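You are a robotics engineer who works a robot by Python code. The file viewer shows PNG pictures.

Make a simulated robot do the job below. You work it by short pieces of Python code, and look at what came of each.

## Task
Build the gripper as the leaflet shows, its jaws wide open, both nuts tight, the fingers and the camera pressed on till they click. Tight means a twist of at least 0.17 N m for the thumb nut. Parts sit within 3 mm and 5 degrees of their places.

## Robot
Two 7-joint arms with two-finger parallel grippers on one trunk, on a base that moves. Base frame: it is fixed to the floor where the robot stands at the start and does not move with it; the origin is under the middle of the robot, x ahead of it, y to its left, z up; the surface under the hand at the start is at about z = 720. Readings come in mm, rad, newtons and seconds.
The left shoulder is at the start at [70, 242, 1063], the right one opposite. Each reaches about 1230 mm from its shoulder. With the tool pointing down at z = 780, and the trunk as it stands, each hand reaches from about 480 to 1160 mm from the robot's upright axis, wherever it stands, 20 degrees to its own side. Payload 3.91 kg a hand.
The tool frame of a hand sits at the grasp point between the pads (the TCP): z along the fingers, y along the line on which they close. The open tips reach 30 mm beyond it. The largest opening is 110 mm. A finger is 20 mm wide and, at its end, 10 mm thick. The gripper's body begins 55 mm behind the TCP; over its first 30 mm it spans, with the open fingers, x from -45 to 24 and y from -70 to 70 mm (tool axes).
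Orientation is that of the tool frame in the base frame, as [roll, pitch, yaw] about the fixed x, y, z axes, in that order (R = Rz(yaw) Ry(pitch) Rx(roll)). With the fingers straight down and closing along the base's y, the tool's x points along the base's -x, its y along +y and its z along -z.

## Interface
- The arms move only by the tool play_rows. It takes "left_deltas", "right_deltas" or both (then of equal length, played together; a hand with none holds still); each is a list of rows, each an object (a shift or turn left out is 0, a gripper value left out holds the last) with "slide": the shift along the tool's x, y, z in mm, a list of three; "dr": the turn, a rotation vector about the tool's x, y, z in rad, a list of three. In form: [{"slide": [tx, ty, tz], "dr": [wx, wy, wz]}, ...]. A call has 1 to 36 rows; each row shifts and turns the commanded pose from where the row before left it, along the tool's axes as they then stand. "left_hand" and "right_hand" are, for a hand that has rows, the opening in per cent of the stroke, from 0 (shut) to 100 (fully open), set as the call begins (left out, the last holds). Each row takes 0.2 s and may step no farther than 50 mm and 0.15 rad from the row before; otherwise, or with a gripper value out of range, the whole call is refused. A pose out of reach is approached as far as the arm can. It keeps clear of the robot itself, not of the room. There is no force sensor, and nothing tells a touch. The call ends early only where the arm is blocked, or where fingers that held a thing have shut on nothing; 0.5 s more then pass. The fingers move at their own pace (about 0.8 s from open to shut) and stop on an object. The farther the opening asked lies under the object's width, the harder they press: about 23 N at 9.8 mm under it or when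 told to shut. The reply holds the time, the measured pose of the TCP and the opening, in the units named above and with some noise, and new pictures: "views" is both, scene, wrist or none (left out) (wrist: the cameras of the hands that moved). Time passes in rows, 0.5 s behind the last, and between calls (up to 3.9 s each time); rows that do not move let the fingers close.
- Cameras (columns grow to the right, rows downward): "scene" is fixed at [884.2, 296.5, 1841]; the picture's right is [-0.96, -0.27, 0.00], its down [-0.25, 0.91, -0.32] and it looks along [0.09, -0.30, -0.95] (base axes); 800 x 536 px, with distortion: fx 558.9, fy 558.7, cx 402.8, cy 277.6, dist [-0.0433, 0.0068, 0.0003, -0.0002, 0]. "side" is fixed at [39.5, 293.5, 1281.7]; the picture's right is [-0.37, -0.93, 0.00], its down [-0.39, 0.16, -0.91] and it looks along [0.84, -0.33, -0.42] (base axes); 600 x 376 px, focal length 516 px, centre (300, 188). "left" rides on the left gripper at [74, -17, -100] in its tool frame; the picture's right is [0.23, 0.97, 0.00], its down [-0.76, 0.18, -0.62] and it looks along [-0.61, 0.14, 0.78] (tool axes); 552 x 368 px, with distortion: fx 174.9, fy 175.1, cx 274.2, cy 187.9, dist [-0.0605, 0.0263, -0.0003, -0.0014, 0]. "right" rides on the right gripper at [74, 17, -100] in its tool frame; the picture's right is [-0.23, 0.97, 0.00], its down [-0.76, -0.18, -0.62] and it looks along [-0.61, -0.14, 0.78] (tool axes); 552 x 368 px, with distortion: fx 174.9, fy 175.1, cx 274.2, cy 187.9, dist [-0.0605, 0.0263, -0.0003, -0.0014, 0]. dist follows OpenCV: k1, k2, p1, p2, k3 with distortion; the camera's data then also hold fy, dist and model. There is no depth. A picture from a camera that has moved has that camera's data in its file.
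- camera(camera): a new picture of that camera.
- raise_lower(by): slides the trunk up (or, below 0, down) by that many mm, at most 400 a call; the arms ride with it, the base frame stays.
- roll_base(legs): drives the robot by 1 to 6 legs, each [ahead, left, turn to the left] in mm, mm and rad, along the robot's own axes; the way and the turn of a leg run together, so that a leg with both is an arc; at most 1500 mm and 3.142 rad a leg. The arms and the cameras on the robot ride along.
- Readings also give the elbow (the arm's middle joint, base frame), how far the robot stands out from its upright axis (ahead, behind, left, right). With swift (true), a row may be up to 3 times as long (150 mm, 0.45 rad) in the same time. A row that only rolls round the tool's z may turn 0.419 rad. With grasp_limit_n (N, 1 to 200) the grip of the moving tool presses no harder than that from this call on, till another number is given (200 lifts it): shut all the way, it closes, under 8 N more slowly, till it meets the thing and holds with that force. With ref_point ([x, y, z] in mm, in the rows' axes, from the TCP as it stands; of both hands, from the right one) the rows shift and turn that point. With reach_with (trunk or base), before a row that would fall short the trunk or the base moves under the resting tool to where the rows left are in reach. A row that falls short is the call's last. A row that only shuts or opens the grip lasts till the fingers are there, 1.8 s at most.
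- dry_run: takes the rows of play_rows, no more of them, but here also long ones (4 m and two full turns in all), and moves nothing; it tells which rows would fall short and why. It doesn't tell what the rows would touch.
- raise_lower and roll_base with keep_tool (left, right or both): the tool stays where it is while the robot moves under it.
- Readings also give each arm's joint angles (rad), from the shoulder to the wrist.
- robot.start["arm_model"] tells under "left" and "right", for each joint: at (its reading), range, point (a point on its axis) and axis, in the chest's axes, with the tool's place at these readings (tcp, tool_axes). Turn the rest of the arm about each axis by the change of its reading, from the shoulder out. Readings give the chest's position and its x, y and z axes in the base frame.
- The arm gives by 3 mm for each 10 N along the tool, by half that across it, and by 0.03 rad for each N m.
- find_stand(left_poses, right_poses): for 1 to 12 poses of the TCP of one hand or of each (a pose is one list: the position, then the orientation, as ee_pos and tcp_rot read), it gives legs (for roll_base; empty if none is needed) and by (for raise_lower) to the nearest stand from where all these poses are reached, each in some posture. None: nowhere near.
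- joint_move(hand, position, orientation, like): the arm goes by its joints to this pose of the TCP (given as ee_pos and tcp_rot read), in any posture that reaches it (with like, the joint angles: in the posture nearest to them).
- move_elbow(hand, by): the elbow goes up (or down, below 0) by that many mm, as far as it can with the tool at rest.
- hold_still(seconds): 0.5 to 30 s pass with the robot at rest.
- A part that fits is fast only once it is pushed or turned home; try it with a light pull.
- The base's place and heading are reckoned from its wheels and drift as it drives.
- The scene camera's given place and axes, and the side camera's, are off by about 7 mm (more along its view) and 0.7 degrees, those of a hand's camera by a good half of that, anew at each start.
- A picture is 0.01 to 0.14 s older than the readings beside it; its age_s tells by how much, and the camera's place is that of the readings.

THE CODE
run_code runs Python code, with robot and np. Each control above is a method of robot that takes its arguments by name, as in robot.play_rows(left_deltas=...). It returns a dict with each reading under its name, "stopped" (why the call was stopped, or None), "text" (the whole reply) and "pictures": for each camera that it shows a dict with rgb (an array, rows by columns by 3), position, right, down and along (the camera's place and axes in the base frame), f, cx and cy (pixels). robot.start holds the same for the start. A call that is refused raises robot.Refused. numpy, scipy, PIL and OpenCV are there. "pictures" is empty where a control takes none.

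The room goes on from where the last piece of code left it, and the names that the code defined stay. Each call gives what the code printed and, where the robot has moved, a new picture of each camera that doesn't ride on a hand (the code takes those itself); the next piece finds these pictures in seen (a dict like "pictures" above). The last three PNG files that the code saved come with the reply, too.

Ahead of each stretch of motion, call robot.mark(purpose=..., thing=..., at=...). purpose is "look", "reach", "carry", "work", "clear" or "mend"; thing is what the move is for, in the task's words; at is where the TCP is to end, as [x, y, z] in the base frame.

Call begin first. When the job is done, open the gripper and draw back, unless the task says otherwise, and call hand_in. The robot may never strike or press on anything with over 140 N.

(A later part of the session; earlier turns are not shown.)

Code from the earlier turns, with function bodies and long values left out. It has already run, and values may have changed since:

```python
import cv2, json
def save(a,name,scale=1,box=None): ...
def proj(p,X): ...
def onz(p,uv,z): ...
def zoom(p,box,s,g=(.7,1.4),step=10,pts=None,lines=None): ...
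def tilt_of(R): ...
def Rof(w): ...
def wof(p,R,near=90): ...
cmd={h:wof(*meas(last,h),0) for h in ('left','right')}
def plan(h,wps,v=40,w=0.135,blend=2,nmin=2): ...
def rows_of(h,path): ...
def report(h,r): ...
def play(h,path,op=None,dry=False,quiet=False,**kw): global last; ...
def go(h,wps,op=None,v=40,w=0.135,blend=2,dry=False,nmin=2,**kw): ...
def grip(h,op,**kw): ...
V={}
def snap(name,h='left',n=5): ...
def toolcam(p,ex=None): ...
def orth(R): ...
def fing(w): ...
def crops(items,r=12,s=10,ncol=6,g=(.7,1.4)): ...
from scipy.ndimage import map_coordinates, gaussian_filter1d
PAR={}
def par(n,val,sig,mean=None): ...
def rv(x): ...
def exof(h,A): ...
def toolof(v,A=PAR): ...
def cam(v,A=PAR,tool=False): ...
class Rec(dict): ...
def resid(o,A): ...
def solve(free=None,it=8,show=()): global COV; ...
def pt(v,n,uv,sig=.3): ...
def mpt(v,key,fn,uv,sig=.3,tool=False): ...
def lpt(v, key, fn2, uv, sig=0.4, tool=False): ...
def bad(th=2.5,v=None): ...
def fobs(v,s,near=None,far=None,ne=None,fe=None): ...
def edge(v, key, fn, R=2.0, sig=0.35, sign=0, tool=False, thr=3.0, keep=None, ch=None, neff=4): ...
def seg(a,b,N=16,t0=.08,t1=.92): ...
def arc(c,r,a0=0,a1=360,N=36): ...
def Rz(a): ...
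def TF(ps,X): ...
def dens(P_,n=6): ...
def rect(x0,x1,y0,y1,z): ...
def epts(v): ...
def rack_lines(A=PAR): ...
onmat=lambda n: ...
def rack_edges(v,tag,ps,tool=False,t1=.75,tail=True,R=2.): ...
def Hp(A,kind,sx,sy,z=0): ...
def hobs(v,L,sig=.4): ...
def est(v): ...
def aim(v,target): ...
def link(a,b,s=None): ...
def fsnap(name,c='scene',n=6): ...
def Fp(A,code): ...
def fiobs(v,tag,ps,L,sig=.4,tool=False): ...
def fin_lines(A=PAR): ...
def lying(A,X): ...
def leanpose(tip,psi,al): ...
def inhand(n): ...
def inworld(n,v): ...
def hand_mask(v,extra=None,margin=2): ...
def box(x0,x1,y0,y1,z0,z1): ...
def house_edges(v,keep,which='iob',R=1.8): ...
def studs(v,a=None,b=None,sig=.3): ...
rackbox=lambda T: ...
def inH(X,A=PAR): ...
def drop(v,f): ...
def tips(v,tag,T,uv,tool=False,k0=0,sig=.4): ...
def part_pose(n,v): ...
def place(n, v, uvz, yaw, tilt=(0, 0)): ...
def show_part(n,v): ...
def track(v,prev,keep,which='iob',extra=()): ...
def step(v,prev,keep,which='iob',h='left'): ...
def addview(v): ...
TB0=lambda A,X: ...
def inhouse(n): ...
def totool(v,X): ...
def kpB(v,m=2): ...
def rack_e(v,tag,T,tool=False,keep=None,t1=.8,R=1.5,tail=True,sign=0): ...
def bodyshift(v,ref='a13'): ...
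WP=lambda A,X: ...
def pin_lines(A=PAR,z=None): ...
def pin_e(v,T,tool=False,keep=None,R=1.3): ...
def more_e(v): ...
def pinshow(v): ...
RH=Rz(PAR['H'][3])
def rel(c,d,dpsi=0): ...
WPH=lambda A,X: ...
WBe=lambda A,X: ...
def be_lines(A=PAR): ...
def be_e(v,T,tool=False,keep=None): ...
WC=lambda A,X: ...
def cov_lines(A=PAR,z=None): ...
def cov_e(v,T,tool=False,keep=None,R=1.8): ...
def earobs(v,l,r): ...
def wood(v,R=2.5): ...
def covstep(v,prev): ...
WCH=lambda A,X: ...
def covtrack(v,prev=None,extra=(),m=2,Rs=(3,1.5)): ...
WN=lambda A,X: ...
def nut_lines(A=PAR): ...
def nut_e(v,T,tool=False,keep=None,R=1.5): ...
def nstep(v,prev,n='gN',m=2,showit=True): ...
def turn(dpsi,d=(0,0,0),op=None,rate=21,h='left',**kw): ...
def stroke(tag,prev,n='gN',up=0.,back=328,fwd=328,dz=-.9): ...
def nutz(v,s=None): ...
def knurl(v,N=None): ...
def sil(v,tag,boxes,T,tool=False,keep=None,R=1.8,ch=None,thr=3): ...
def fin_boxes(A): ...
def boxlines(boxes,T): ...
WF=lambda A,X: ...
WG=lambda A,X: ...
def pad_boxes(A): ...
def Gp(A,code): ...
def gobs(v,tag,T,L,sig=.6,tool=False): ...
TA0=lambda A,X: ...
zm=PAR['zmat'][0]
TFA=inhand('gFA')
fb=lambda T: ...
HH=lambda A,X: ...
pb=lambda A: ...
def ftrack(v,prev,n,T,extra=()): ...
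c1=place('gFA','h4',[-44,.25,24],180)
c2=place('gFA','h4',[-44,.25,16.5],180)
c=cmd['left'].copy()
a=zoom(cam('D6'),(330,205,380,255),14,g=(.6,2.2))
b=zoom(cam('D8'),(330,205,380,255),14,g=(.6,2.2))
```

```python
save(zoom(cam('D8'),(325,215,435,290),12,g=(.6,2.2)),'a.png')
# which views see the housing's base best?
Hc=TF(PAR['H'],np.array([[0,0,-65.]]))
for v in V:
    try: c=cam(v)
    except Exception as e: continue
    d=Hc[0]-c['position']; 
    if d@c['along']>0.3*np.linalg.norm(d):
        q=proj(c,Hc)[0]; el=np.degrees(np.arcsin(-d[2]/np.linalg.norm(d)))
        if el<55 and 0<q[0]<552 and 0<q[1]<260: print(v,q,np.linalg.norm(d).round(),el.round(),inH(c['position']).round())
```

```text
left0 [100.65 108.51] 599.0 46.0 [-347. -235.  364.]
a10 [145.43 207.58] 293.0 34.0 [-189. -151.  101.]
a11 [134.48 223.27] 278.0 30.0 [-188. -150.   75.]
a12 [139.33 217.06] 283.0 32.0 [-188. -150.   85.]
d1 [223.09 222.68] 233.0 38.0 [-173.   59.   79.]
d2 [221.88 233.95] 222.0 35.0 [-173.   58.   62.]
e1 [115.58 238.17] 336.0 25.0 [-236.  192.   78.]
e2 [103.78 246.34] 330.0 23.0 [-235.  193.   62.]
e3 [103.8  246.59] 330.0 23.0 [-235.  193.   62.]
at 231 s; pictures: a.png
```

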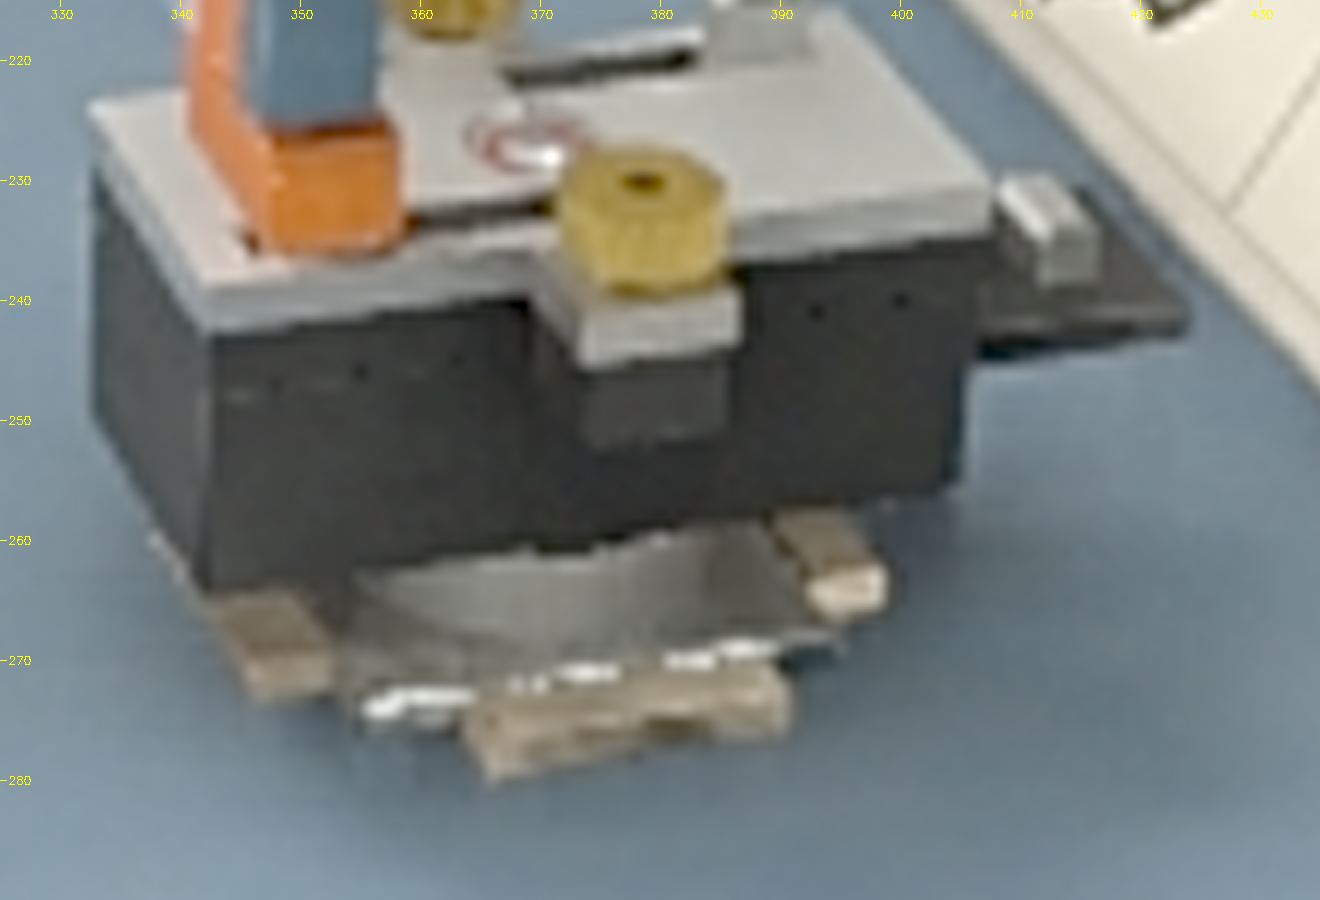

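```python
save(np.hstack([zoom(cam('d1'),(170,170,270,260),7,g=(.6,2.2)),zoom(cam('a10'),(95,165,195,255),7,g=(.6,2.2))]),'a.png')
save(np.hstack([zoom(cam('left0'),(70,85,130,145),12,g=(.6,2.2)),zoom(cam('right0'),(250,60,350,180),6,g=(.6,2.2))]),'b.png')
print(proj(cam('right0'),Hc))
for q,z in [((356,276),0),((395,270.5),0),((355,273),5),((394,268),5),((366,280.5),0),((391,276),0),((346,273),0),((353,272),0),((392,267),0),((399,266),0)]:
    print(q,z,inH(np.ravel(onz(cam('D8'),q,zm+z))))
save(zoom(cam('S3'),(470,200,550,300),11,g=(.6,2.2)),'c.png')
```

```text
[[367.96  38.57]]
(356, 276) 0 [-37.28 -35.18 -71.52]
(395, 270.5) 0 [ 40.03 -36.56 -71.52]
(355, 273) 5 [-38.47 -32.41 -66.52]
(394, 268) 5 [ 38.19 -35.17 -66.52]
(366, 280.5) 0 [-24.54 -53.16 -71.52]
(391, 276) 0 [ 25.45 -51.33 -71.52]
(346, 273) 0 [-52.   -21.37 -71.52]
(353, 272) 0 [-38.22 -21.54 -71.52]
(392, 267) 0 [ 39.35 -24.27 -71.52]
(399, 266) 0 [ 53.68 -24.44 -71.52]
at 231 s; pictures: a.png, b.png, c.png
```

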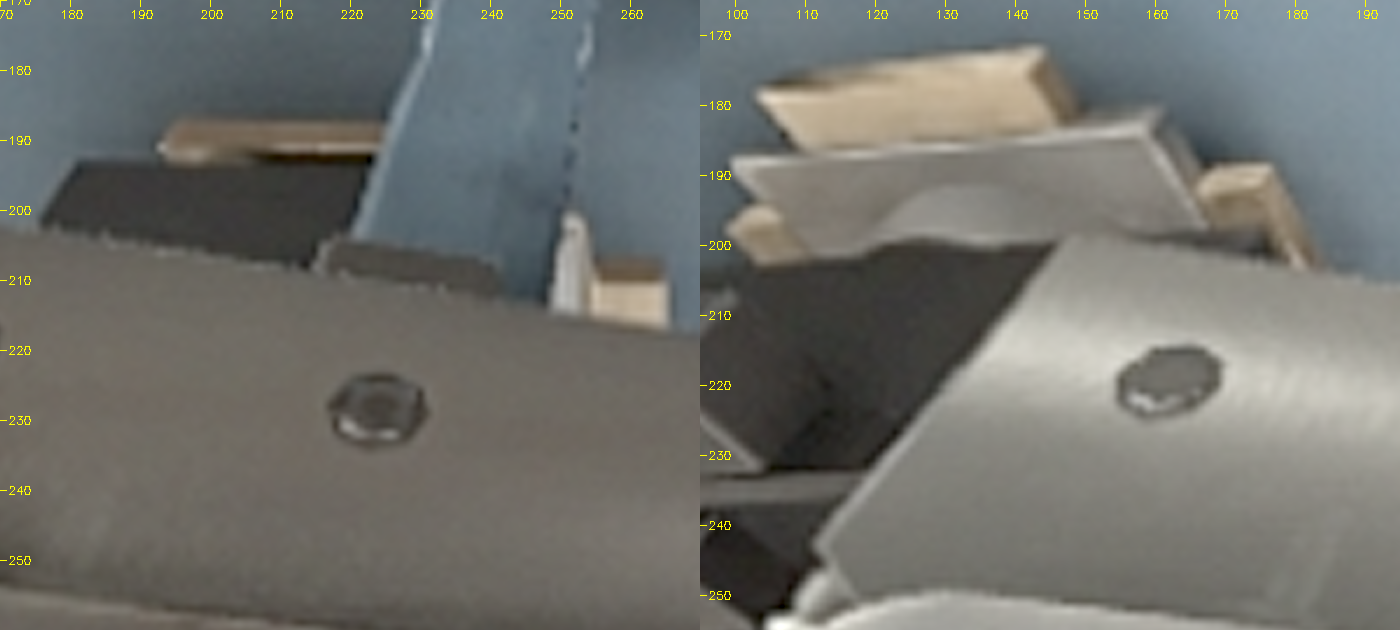

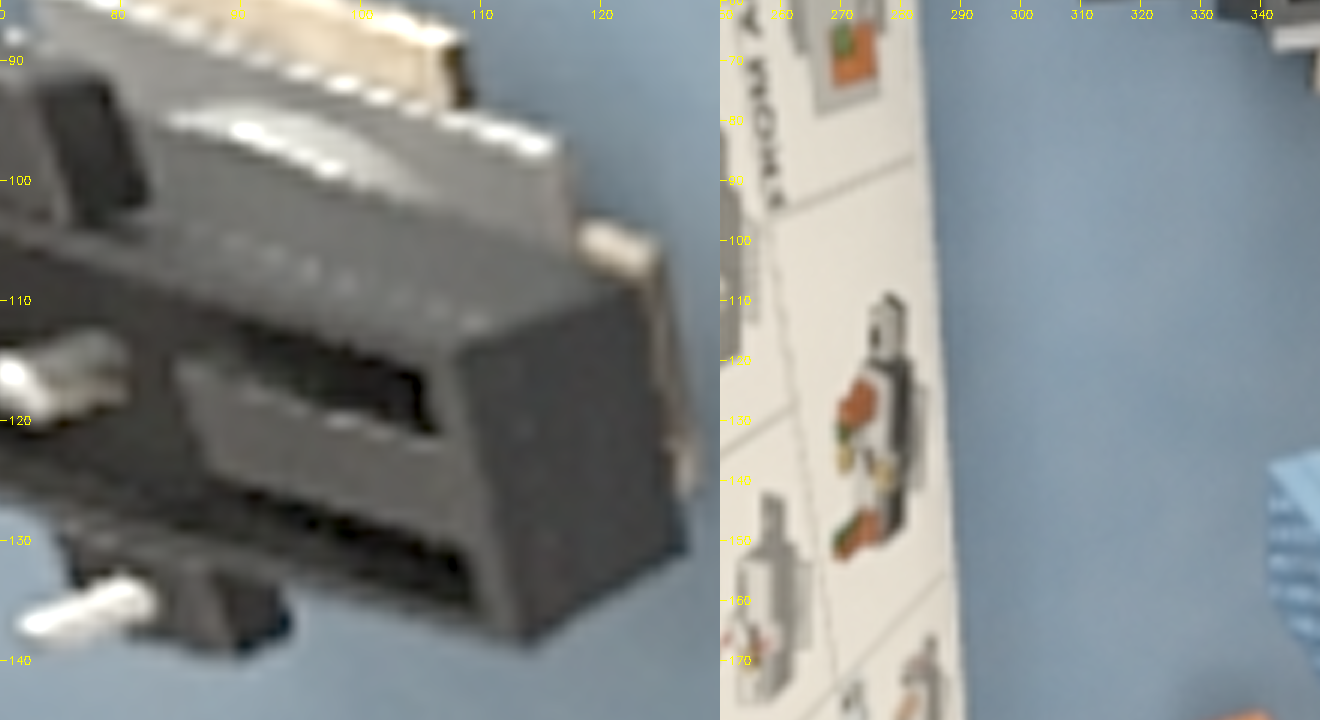

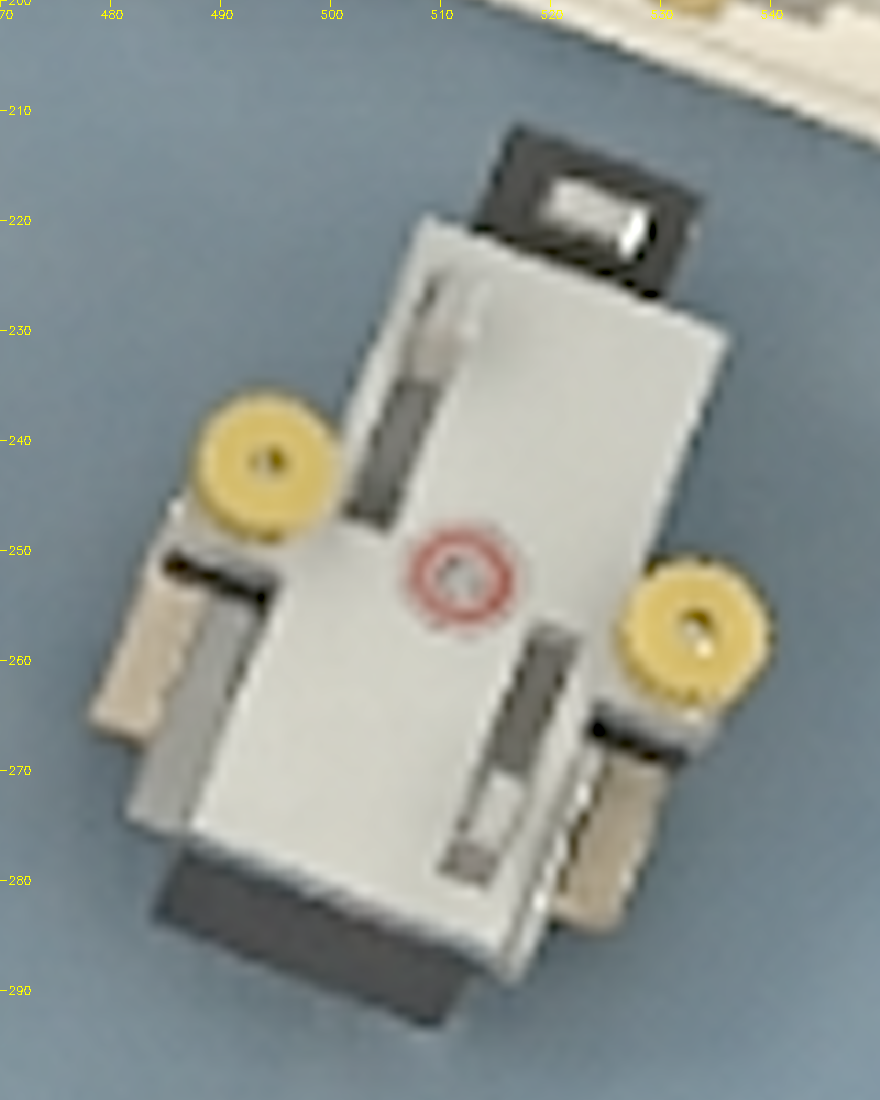

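```python
def shift(a,b,bx,mask=None):
    x0,y0,x1,y1=bx; A=V[a]['f32'].mean(-1).astype(np.float32); B=V[b]['f32'].mean(-1).astype(np.float32)
    from scipy.optimize import least_squares
    from scipy.ndimage import gaussian_filter
    A=gaussian_filter(A,.7); B=gaussian_filter(B,.7); Y,X=np.mgrid[y0:y1,x0:x1]
    f=lambda p:(map_coordinates(B,[Y+p[1],X+p[0]],order=3)*p[2]+p[3]-A[y0:y1,x0:x1]).ravel()
    r=least_squares(f,[0.01,0.01,1,0],loss='soft_l1',f_scale=3,diff_step=None); return r.x.round(3),np.std(r.fun).round(2)
for a,b in [('D','D4'),('D4','D6'),('D6','D8')]:
    print(a,b,'shelf',shift(a,b,(409,228,428,248)),'left edge',shift(a,b,(328,235,345,265)),'block',shift(a,b,(360,272,395,284)))
print('S',shift('S','S3',(510,208,538,220)),shift('S','S3',(476,258,486,270)),shift('S','S3',(482,282,512,296)))
```

```text
D D4 shelf (array([-0.22,  0.31,  0.8 , 20.1 ]), np.float64(17.7)) left edge (array([-0.07,  2.5 ,  1.06, -0.94]), np.float64(9.56)) block (array([ -1.28,  -0.24,   2.16, -13.01]), np.float64(23.31))
D4 D6 shelf (array([ 0.02,  0.  ,  1.01, -0.2 ]), np.float64(1.21)) left edge (array([-0.  ,  0.03,  0.98,  0.32]), np.float64(1.0)) block (array([ 0.01,  0.01,  1.01, -0.39]), np.float64(0.58))
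D6 D8 shelf (array([0.  , 0.01, 1.  , 0.17]), np.float64(0.42)) left edge (array([ 0.03, -0.02,  1.03, -0.57]), np.float64(1.03)) block (array([ 0.01,  0.01,  1.02, -0.5 ]), np.float64(1.16))
S (array([-0.06,  0.11,  1.17,  3.71]), np.float64(3.64)) (array([0.01, 0.01, 0.98, 1.  ]), np.float64(2.14)) (array([-0.21,  0.63,  1.19, -3.58]), np.float64(11.24))
at 231 s; pictures: none, as the robot has not moved
```

```python
seatz=est('h7')[2]+1.25  # command height at which the foot just touches
base=cmd['left'].copy(); base[2]=seatz; base=rel(base,[0,.3,0])
robot.mark(purpose='work',thing='first finger',at=[float(x) for x in est('h7')[:3]])
def pressed(base,F,arm,share=.8):
    # arm: horizontal vector from the TCP to the post (mm)
    c=base.copy(); c[2]-=F*.3; M=np.cross(np.r_[arm[:2],0]/1000,[0,0,-F])*share; c[4:6]+=np.degrees(.03*M[:2]); return c
armA=RH@np.array([1.5,-19,0]); cp=pressed(base,48,armA); print(base,cp)
go('left',[rel(base,[0,0,15.5]),rel(base,[0,0,15.6]),base,cp],v=[5,.1,4,4],blend=1)
snap('h9'); addview('h9'); PAR['v_h9'][:3]=toolof('h7')[0]-V['h9']['t0']; covtrack('h9',None,fb(TFA)); print(est('h9'),est('h9')-cmd['left']); show_part('gFA','h9')
fsnap('D9','side'); a=zoom(cam('D6'),(330,205,380,255),14,g=(.6,2.2)); b=zoom(cam('D9'),(330,205,380,255),14,g=(.6,2.2))
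save(np.hstack([a,b]),'b.png')
save(np.hstack([zoom(cam(v),(240,110,330,210),8,lines=boxlines(fin_boxes,inworld('gFA',v)),pts=epts(v)) for v in ('h7','h9')]),'a.png')
print('foot',shift('D6','D9',(340,229,360,240)),'tip',shift('D6','D9',(346,222,357,230)),'shelf',shift('D6','D9',(409,228,428,248)))
```

```text
[777.02 -96.98 862.12  83.31  -0.14  -0.3 ] [777.02 -96.98 847.72  83.31  -0.19  -1.55]
t 233.5 left meas [777.4  -96.8  859.5   83.11   0.03  -0.67] err [ 0.38  0.18 11.78 -0.2   0.22  0.88] w 23.5 stop None
   q [1.648, 0.764, -1.967, 2.178, -1.745, 1.255, -0.262] elbow [660.5, 365.9, 1212.5] chest [189.8, -227.9, 1194.5]
[776.72 -97.35 860.96  83.25   0.01  -0.72] [-0.3  -0.37 13.25 -0.05  0.2   0.84]
gFA h9 uvz [-43.57  -0.13   9.  ] yaw -179.86 z axis (deg) [ 0.08 -0.62]
foot (array([-0.01,  0.02,  1.02, -1.2 ]), np.float64(1.15)) tip (array([-0.03, -0.01,  1.17, -5.33]), np.float64(1.23)) shelf (array([-0.01,  0.01,  0.99,  0.59]), np.float64(1.29))
at 234 s; pictures: scene, side, b.png, a.png
```

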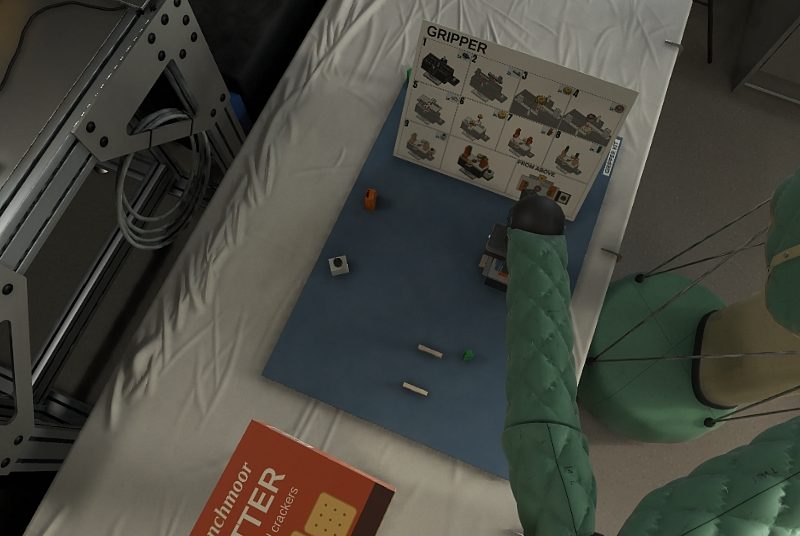

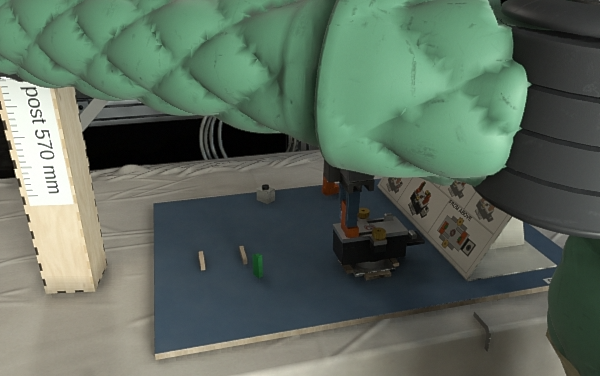

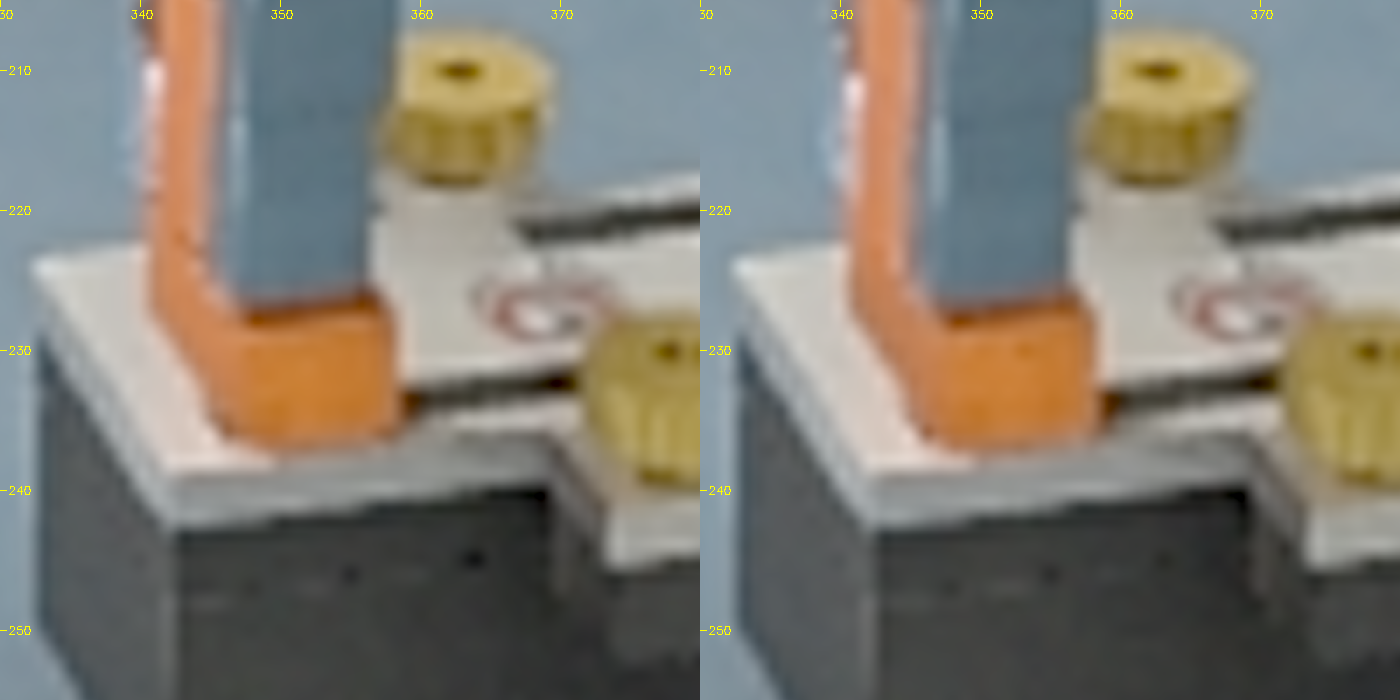

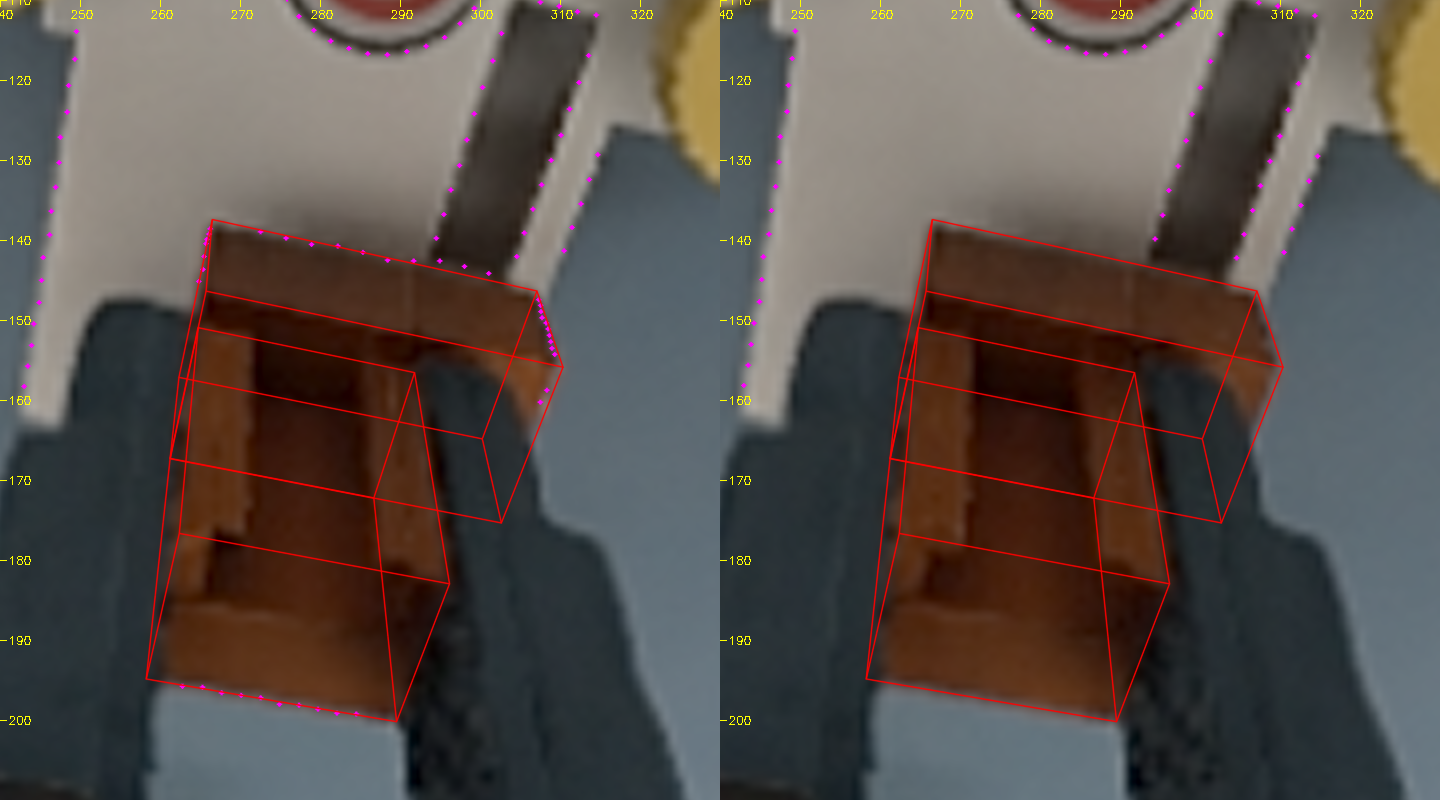

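```python
go('left',[base,rel(base,[0,0,1.4])],v=[5,1],blend=1)
snap('h10'); addview('h10'); PAR['v_h10'][:3]=toolof('h7')[0]+[0,0,.5]-V['h10']['t0']; covtrack('h10',None,fb(TFA)); print(est('h10'),est('h10')-cmd['left']); show_part('gFA','h10')
fsnap('D10','side'); a=zoom(cam('D9'),(330,205,380,255),14,g=(.6,2.2)); b=zoom(cam('D10'),(330,205,380,255),14,g=(.6,2.2))
save(np.hstack([a,b]),'b.png')
save(np.hstack([zoom(cam(v),(275,125,315,165),12,g=(.6,2)) for v in ('h9','h10','h8')]),'a.png')
print('tip',shift('D9','D10',(346,222,357,230)),shift('D9','D8',(346,222,357,230)),'shelf',shift('D9','D10',(409,228,428,248)))
```

```text
t 235.1 left meas [777.1  -95.6  860.1   83.    -0.05  -0.43] err [ 0.08  1.38 -3.42 -0.31  0.08 -0.14] w 23.4 stop None
   q [1.663, 0.764, -1.974, 2.187, -1.735, 1.253, -0.26] elbow [659.0, 365.1, 1218.3] chest [192.0, -226.4, 1191.5]
[776.96 -96.94 861.62  83.16  -0.02  -0.43] [-0.06  0.04 -1.9  -0.15  0.12 -0.14]
gFA h10 uvz [-43.95  -0.18   9.66] yaw -179.97 z axis (deg) [ 0.02 -0.34]
tip (array([0.05, 0.03, 0.78, 7.3 ]), np.float64(1.76)) (array([ 0.07, -0.57,  0.59, 13.78]), np.float64(2.11)) shelf (array([ 0.02,  0.  ,  1.01, -0.39]), np.float64(1.16))
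at 235 s; pictures: scene, side, b.png, a.png
```

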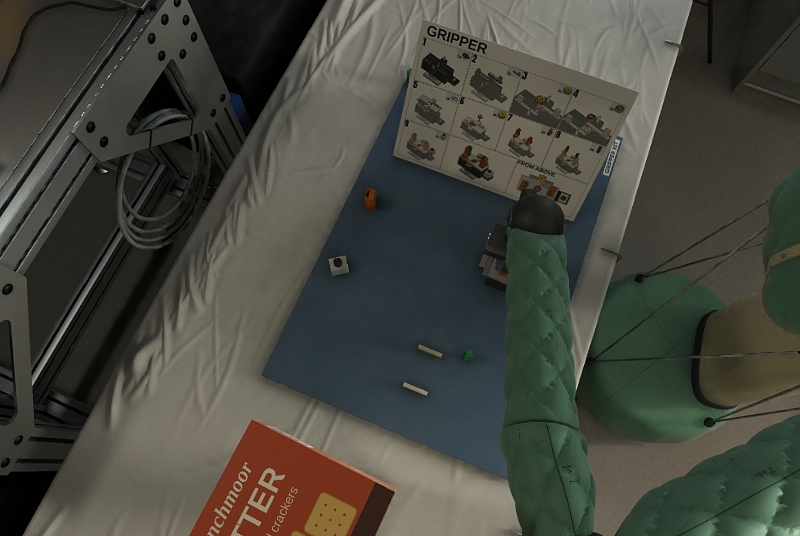

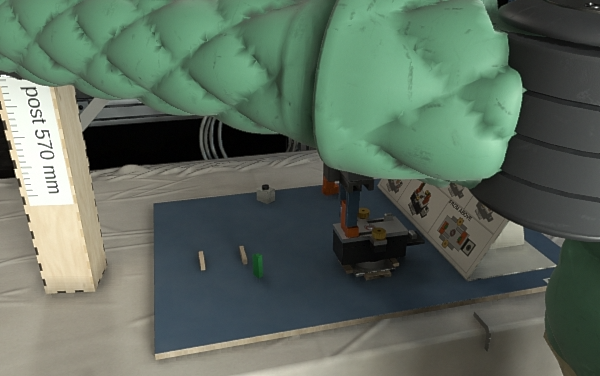

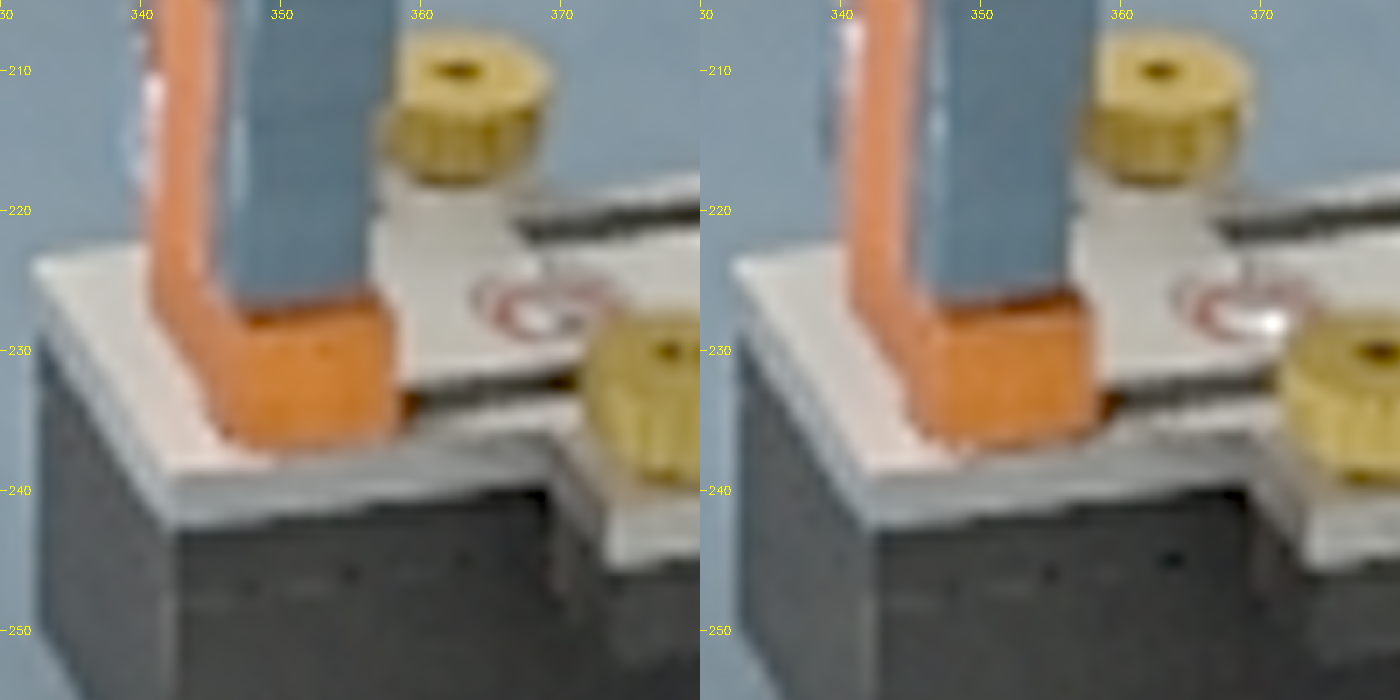

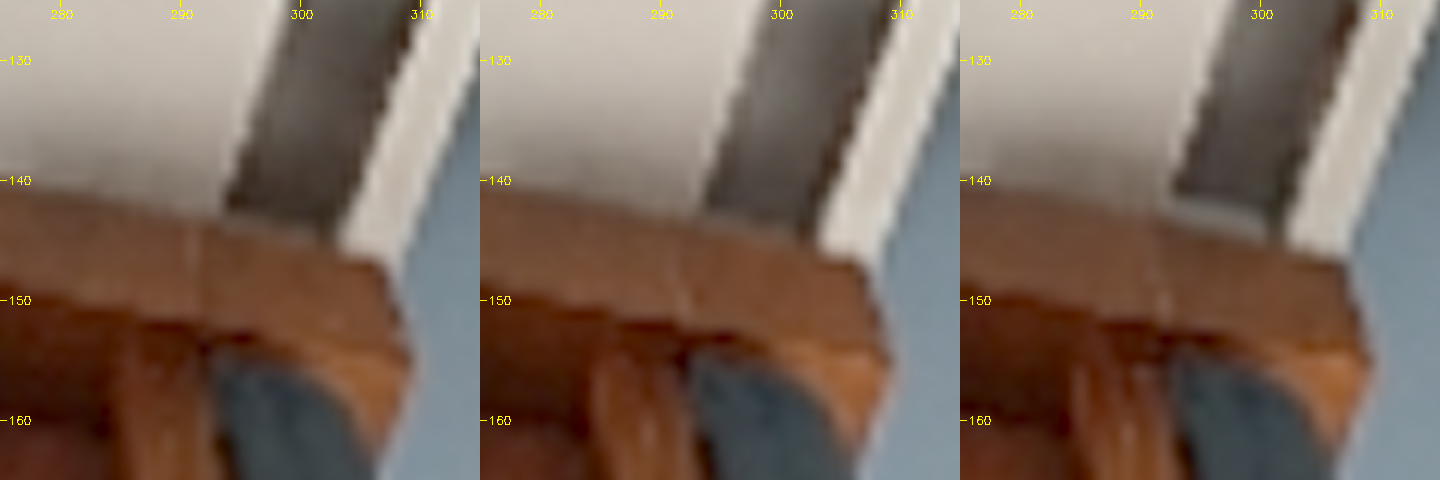

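```python
go('left',[rel(base,[0,0,2.6])],v=1,blend=1)
snap('h11'); addview('h11'); PAR['v_h11'][:3]=toolof('h7')[0]+[0,0,1.2]-V['h11']['t0']; covtrack('h11',None,fb(TFA)); print(est('h11'),est('h11')-cmd['left']); show_part('gFA','h11')
fsnap('D11','side'); a=zoom(cam('D10'),(330,205,380,255),14,g=(.6,2.2)); b=zoom(cam('D11'),(330,205,380,255),14,g=(.6,2.2))
save(np.hstack([a,b]),'b.png')
save(np.hstack([zoom(cam(v),(275,125,315,165),12,g=(.6,2)) for v in ('h10','h11','h8')]),'a.png')
```

```text
t 235.7 left meas [777.1  -95.5  860.1   83.    -0.07  -0.55] err [ 0.08  1.48 -4.62 -0.31  0.07 -0.25] w 23.4 stop None
   q [1.663, 0.764, -1.974, 2.187, -1.737, 1.253, -0.258] elbow [659.0, 365.1, 1218.3] chest [192.2, -226.4, 1191.7]
[776.97 -96.88 861.69  83.17  -0.03  -0.54] [-0.06  0.1  -3.03 -0.13  0.11 -0.25]
gFA h11 uvz [-44.01  -0.09   9.73] yaw -179.95 z axis (deg) [ 0.02 -0.45]
at 236 s; pictures: scene, side, b.png, a.png
```

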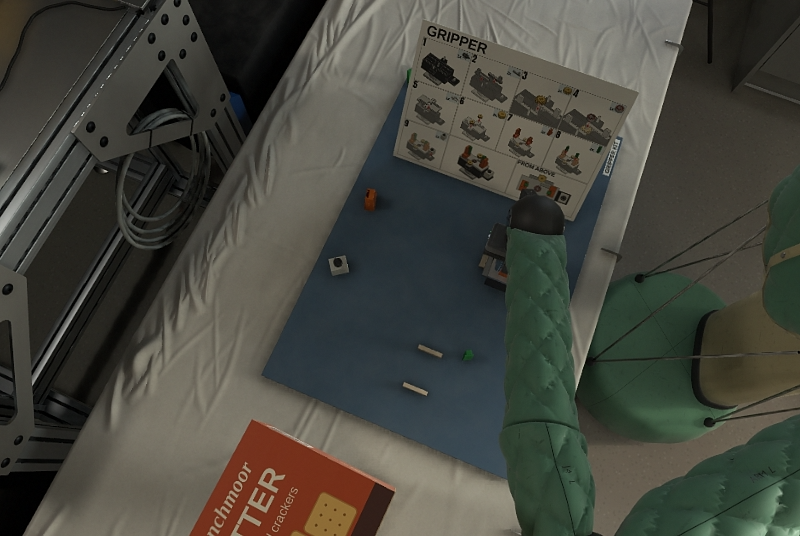

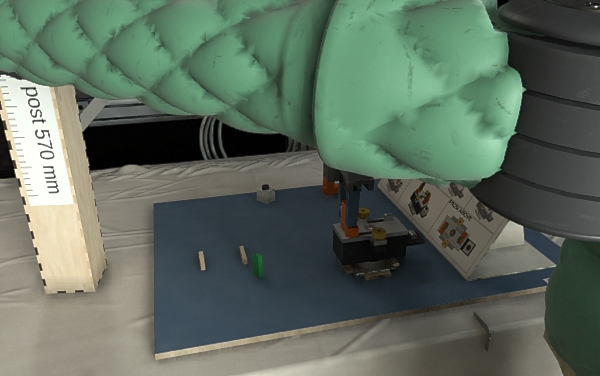

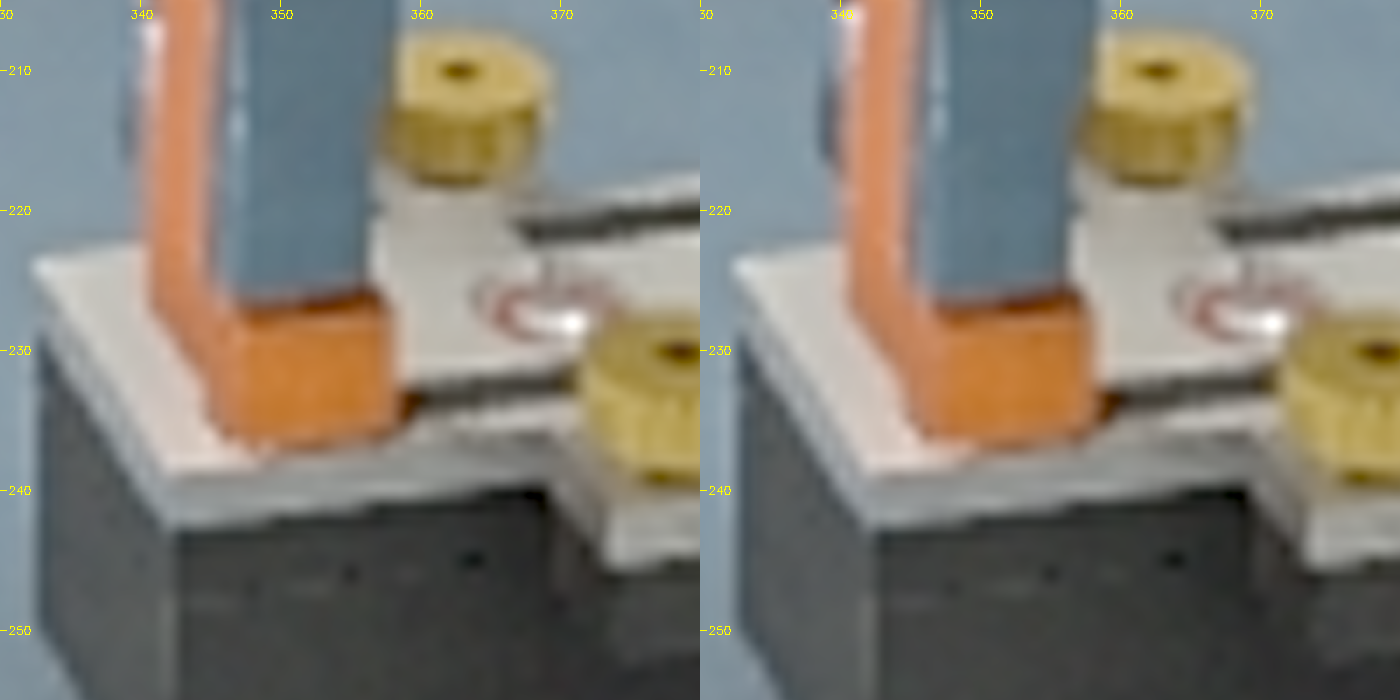

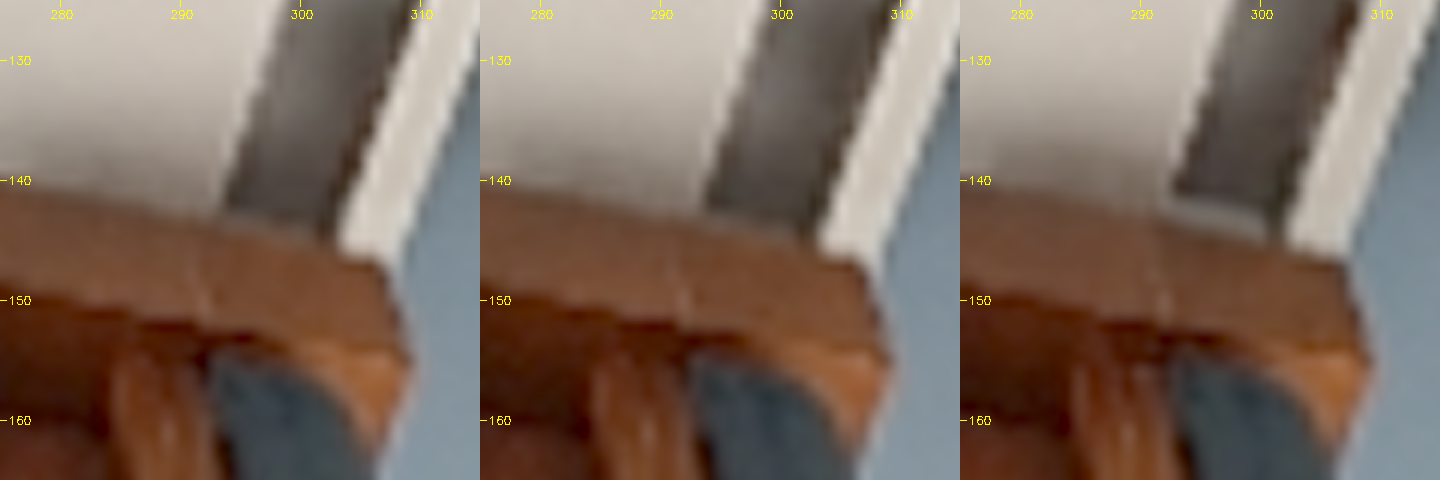

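```python
def sees(X,maxd=700,views=None):
    out=[]
    for v in (views or V):
        try: c=cam(v)
        except Exception as e: continue
        d=np.array(X)-c['position']
        if d@c['along']>0.35*np.linalg.norm(d) and np.linalg.norm(d)<maxd:
            q=proj(c,np.array([X],float))
            if 5<q[0,0]<547 and 5<q[0,1]<363 and ('h' not in V[v] or hand_mask(v)(q)[0]): out.append((v,q[0].round(),round(float(np.linalg.norm(d)))))
    return out
XB=[1090,-210,760]; print(sees(XB))
def crop(v,X,half,s,**kw):
    q=proj(cam(v),np.array([X],float))[0].round().astype(int); im=zoom(cam(v),(int(q[0]-half),int(q[1]-half),int(q[0]+half),int(q[1]+half)),s,**kw); cv2.putText(im,v,(20,im.shape[0]-10),0,.6,(255,255,255),1); return im
save(np.hstack([crop('S3',XB,20,12,g=(.6,2)),crop('D4',XB,20,12,g=(.6,2)),crop('right1',XB,30,8)]),'a.png')
```

```text
[('right1', array([406.,  94.]), 614), ('a1', array([ 20., 245.]), 602), ('right0', array([336., 191.]), 508), ('b4', array([490., 174.]), 383), ('b5', array([501., 176.]), 379), ('b6', array([508., 180.]), 375), ('b7', array([510., 180.]), 374), ('c4', array([529., 166.]), 394), ('c5', array([532., 171.]), 390), ('c6', array([533., 172.]), 389), ('c7', array([541., 171.]), 388), ('c8', array([542., 171.]), 388), ('d1', array([466., 253.]), 355), ('d2', array([483., 265.]), 350), ('d3', array([529., 167.]), 392), ('d4', array([542., 170.]), 388), ('d5', array([544., 171.]), 387), ('d6', array([545., 172.]), 388), ('e4', array([467., 195.]), 412), ('e5', array([473., 198.]), 407), ('e6', array([478., 202.]), 404), ('e7', array([484., 207.]), 399), ('e8', array([484., 207.]), 399), ('f11c', array([101., 234.]), 449), ('f12c', array([101., 234.]), 449), ('g3', array([456., 183.]), 376), ('g4', array([462., 186.]), 372), ('g5',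 array([464., 187.]), 370), ('g7a', array([463., 188.]), 370), ('g8a', array([465., 189.]), 369), ('g9a', array([465., 190.]), 368), ('g10c', array([ 95., 201.]), 368)]
at 236 s; pictures: a.png
```

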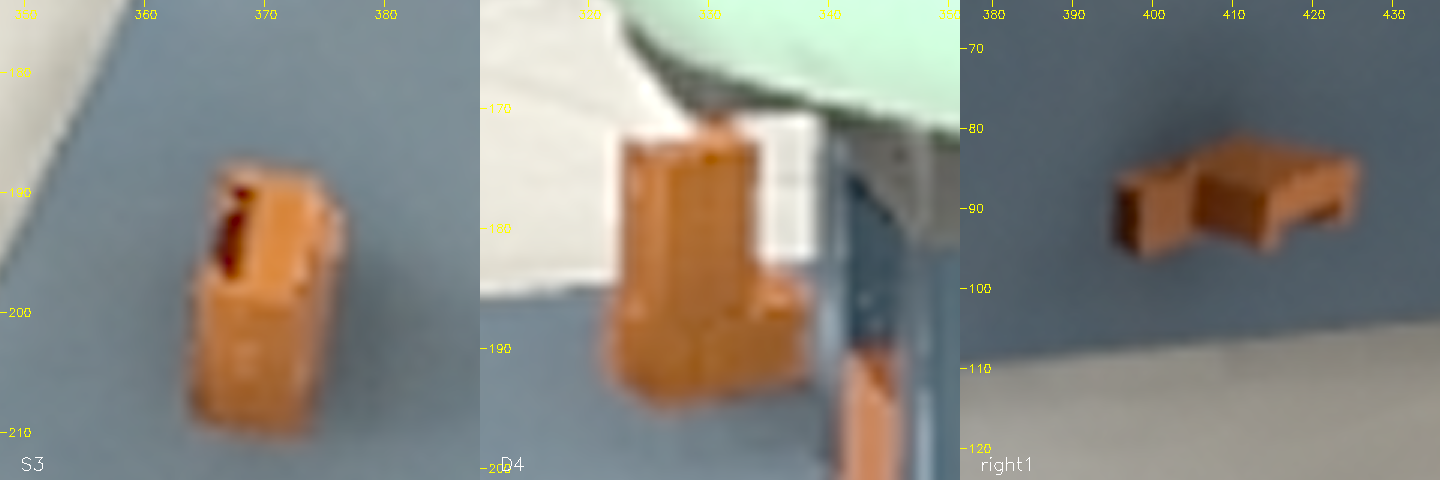

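```python
top=np.ravel(onz(cam('S3'),(369.8,193),zm+56)); print(top)
par('finB0',[top[0]+2,top[1],189],[8,8,15]); TB0=lambda A,X:TF(onmat('finB0')(A),X)
vs=['S3','b4','e4','g3','g10c','f11c']
for R_ in (4,3,2,1.5):
    for v in vs: sil(v,'finB',fin_boxes,TB0,R=R_,ch=[1,0,-1],keep=hand_mask(v) if 'h' in V[v] else None)
    solve(free=['finB0'],it=4,show=['finB0'])
XB=TB0(PAR,np.array([0,5,28.]))
ims=[crop(v,XB,26,9,g=(.6,2),lines=boxlines(fin_boxes,TB0)) for v in vs]
save(np.vstack([np.hstack(ims[:3]),np.hstack(ims[3:])]),'a.png')
```

```text
[1082.14 -199.93  787.24]
finB0 [1084.88 -197.58  188.09] +- [0.15 0.07 0.6 ]
finB0 [1084.86 -197.57  188.19] +- [0.14 0.07 0.55]
finB0 [1084.96 -197.58  188.03] +- [0.14 0.07 0.55]
finB0 [1085.05 -197.59  187.76] +- [0.15 0.07 0.55]
at 236 s; pictures: a.png
```

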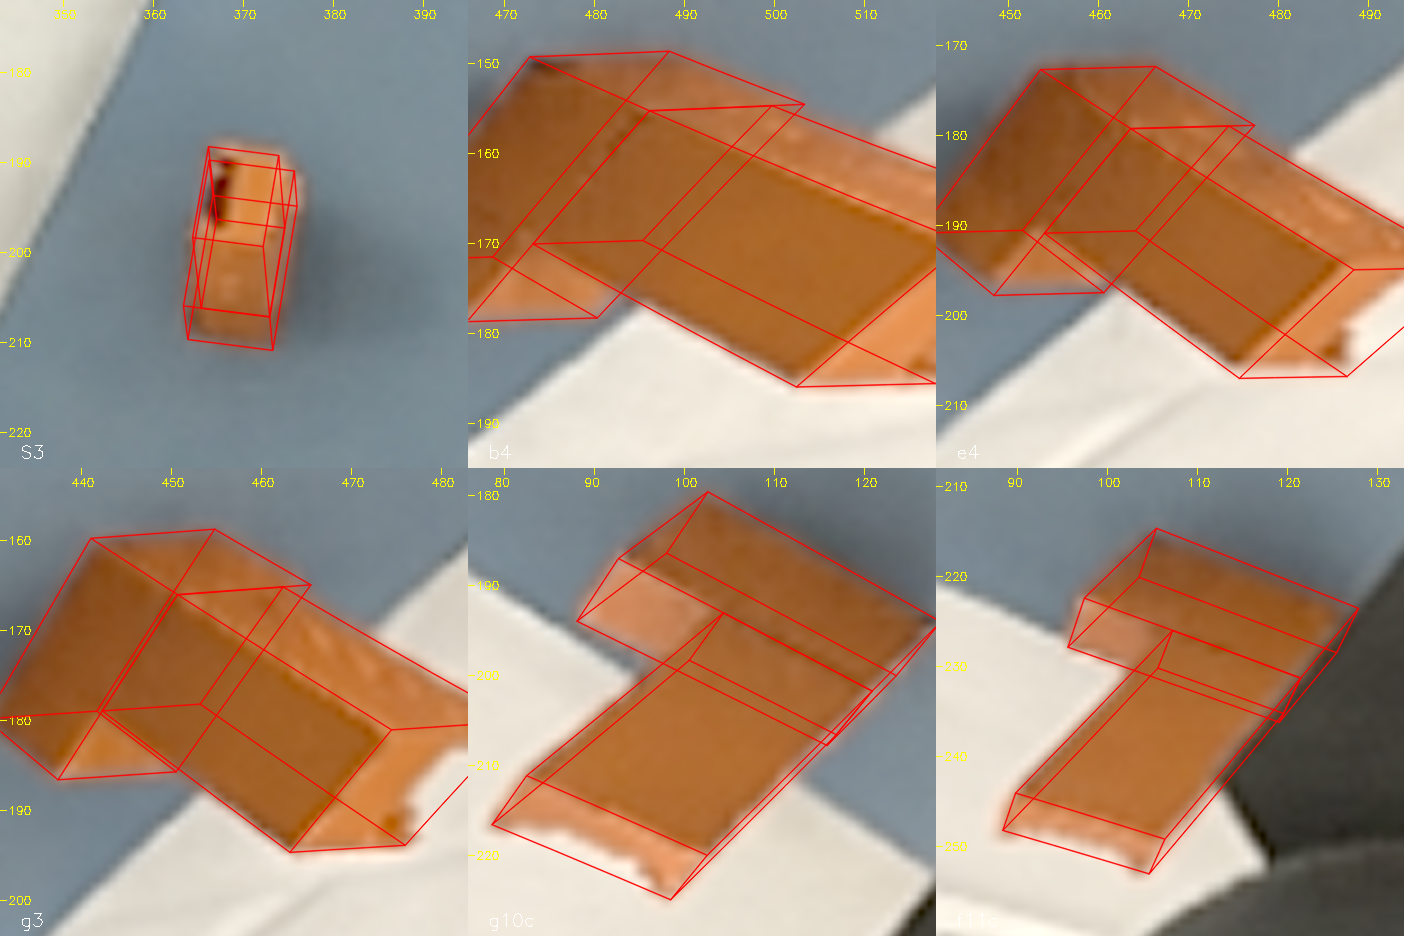

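```python
robot.mark(purpose='clear',thing='first finger',at=[float(base[0]),float(base[1]),float(base[2]+50)])
play('left',np.array([base,base]),35)
snap('h12'); addview('h12'); covtrack('h12','h11',[totool('h12',TF(PAR['H'],TF(np.array([-44,0,9,180]),b))) for b in fin_boxes(PAR)]); print(est('h12')-cmd['left'])
fB=PAR['finB0']; p=TB0(PAR,np.array([2.,0,0])); tgt=np.array([p[0],p[1],zm+56+30+8,fB[2]-180,0,0]); c=aim('h12',tgt); print(c)
c0=cmd['left'].copy(); w1=rel(c0,[0,0,56]); w2=c0*.75+c*.25; w2[2]=w1[2]+4; w3=c.copy(); w3[2]+=30
go('left',[w1,w2,w3,c],v=[18,36,36,16],dry=True)
```

```text
t 236.4 left meas [776.7  -95.5  859.6   83.     0.05  -0.56] err [-0.32  1.48 -2.52 -0.31  0.18 -0.26] w 34.8 stop None
   q [1.662, 0.764, -1.974, 2.185, -1.737, 1.253, -0.26] elbow [659.0, 365.1, 1218.3] chest [191.6, -226.5, 1191.8]
[-0.38  0.1  -1.12 -0.16  0.15 -0.16]
[1083.45 -197.97  826.36    7.93   -0.15    0.16]
17 every row is in reach
at 236 s; pictures: scene, side
```

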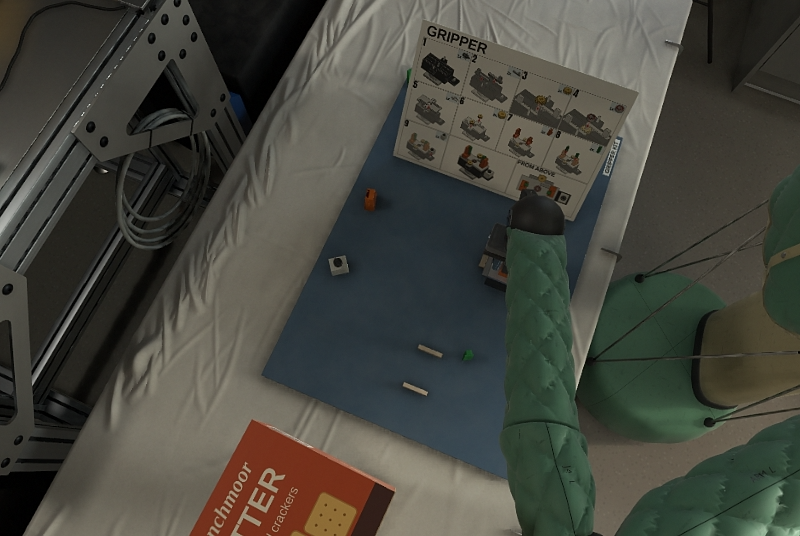

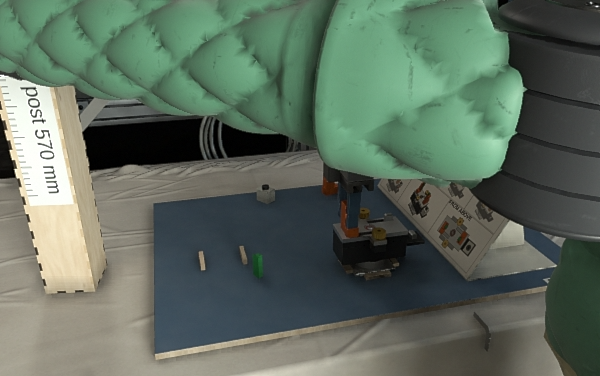

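```python
robot.mark(purpose='reach',thing='second finger',at=[float(tgt[0]),float(tgt[1]),float(zm+49.4)])
w1=rel(c0,[0,0,66]); w2[2]=w1[2]
go('left',[w1,w2,w3,c],v=[18,36,36,16])
snap('i1'); addview('i1'); PAR['v_i1'][:3]=toolof('h12')[0]+V['i1']['cmd'][:3]-V['h12']['cmd'][:3]-V['i1']['t0']
for R_ in (4,2,1.5):
    sil('i1','finB',fin_boxes,TB0,keep=hand_mask('i1'),R=R_); solve(free=['v_i1','finB0'],it=4)
print(est('i1'),PAR['finB0'],COV)
save(zoom(cam('i1'),(200,90,360,220),8,lines=boxlines(fin_boxes,TB0),pts=epts('i1')),'a.png')
save(zoom(cam('i1'),(0,0,552,280),3,step=20,lines=[WCH(PAR,l) for l in cov_lines()]),'b.png')
```

```text
t 240.5 left meas [1083.6  -199.    823.9     7.83    0.01    0.17] err [ 0.15 -1.03 -2.46 -0.1   0.16  0.01] w 34.7 stop None
   q [1.552, 0.353, -1.871, 1.323, -1.517, 1.262, -2.046] elbow [767.9, 170.8, 1169.4] chest [194.0, -228.9, 1191.1]
[1084.17 -199.74  825.1     7.78    0.02    0.23] [1085.04 -197.59  187.9 ] {'finB0': array([0.14, 0.07, 0.45]), 'v_i1': array([0.31, 0.19, 0.56, 0.08, 0.08, 0.08])}
at 240 s; pictures: scene, side, a.png, b.png
```

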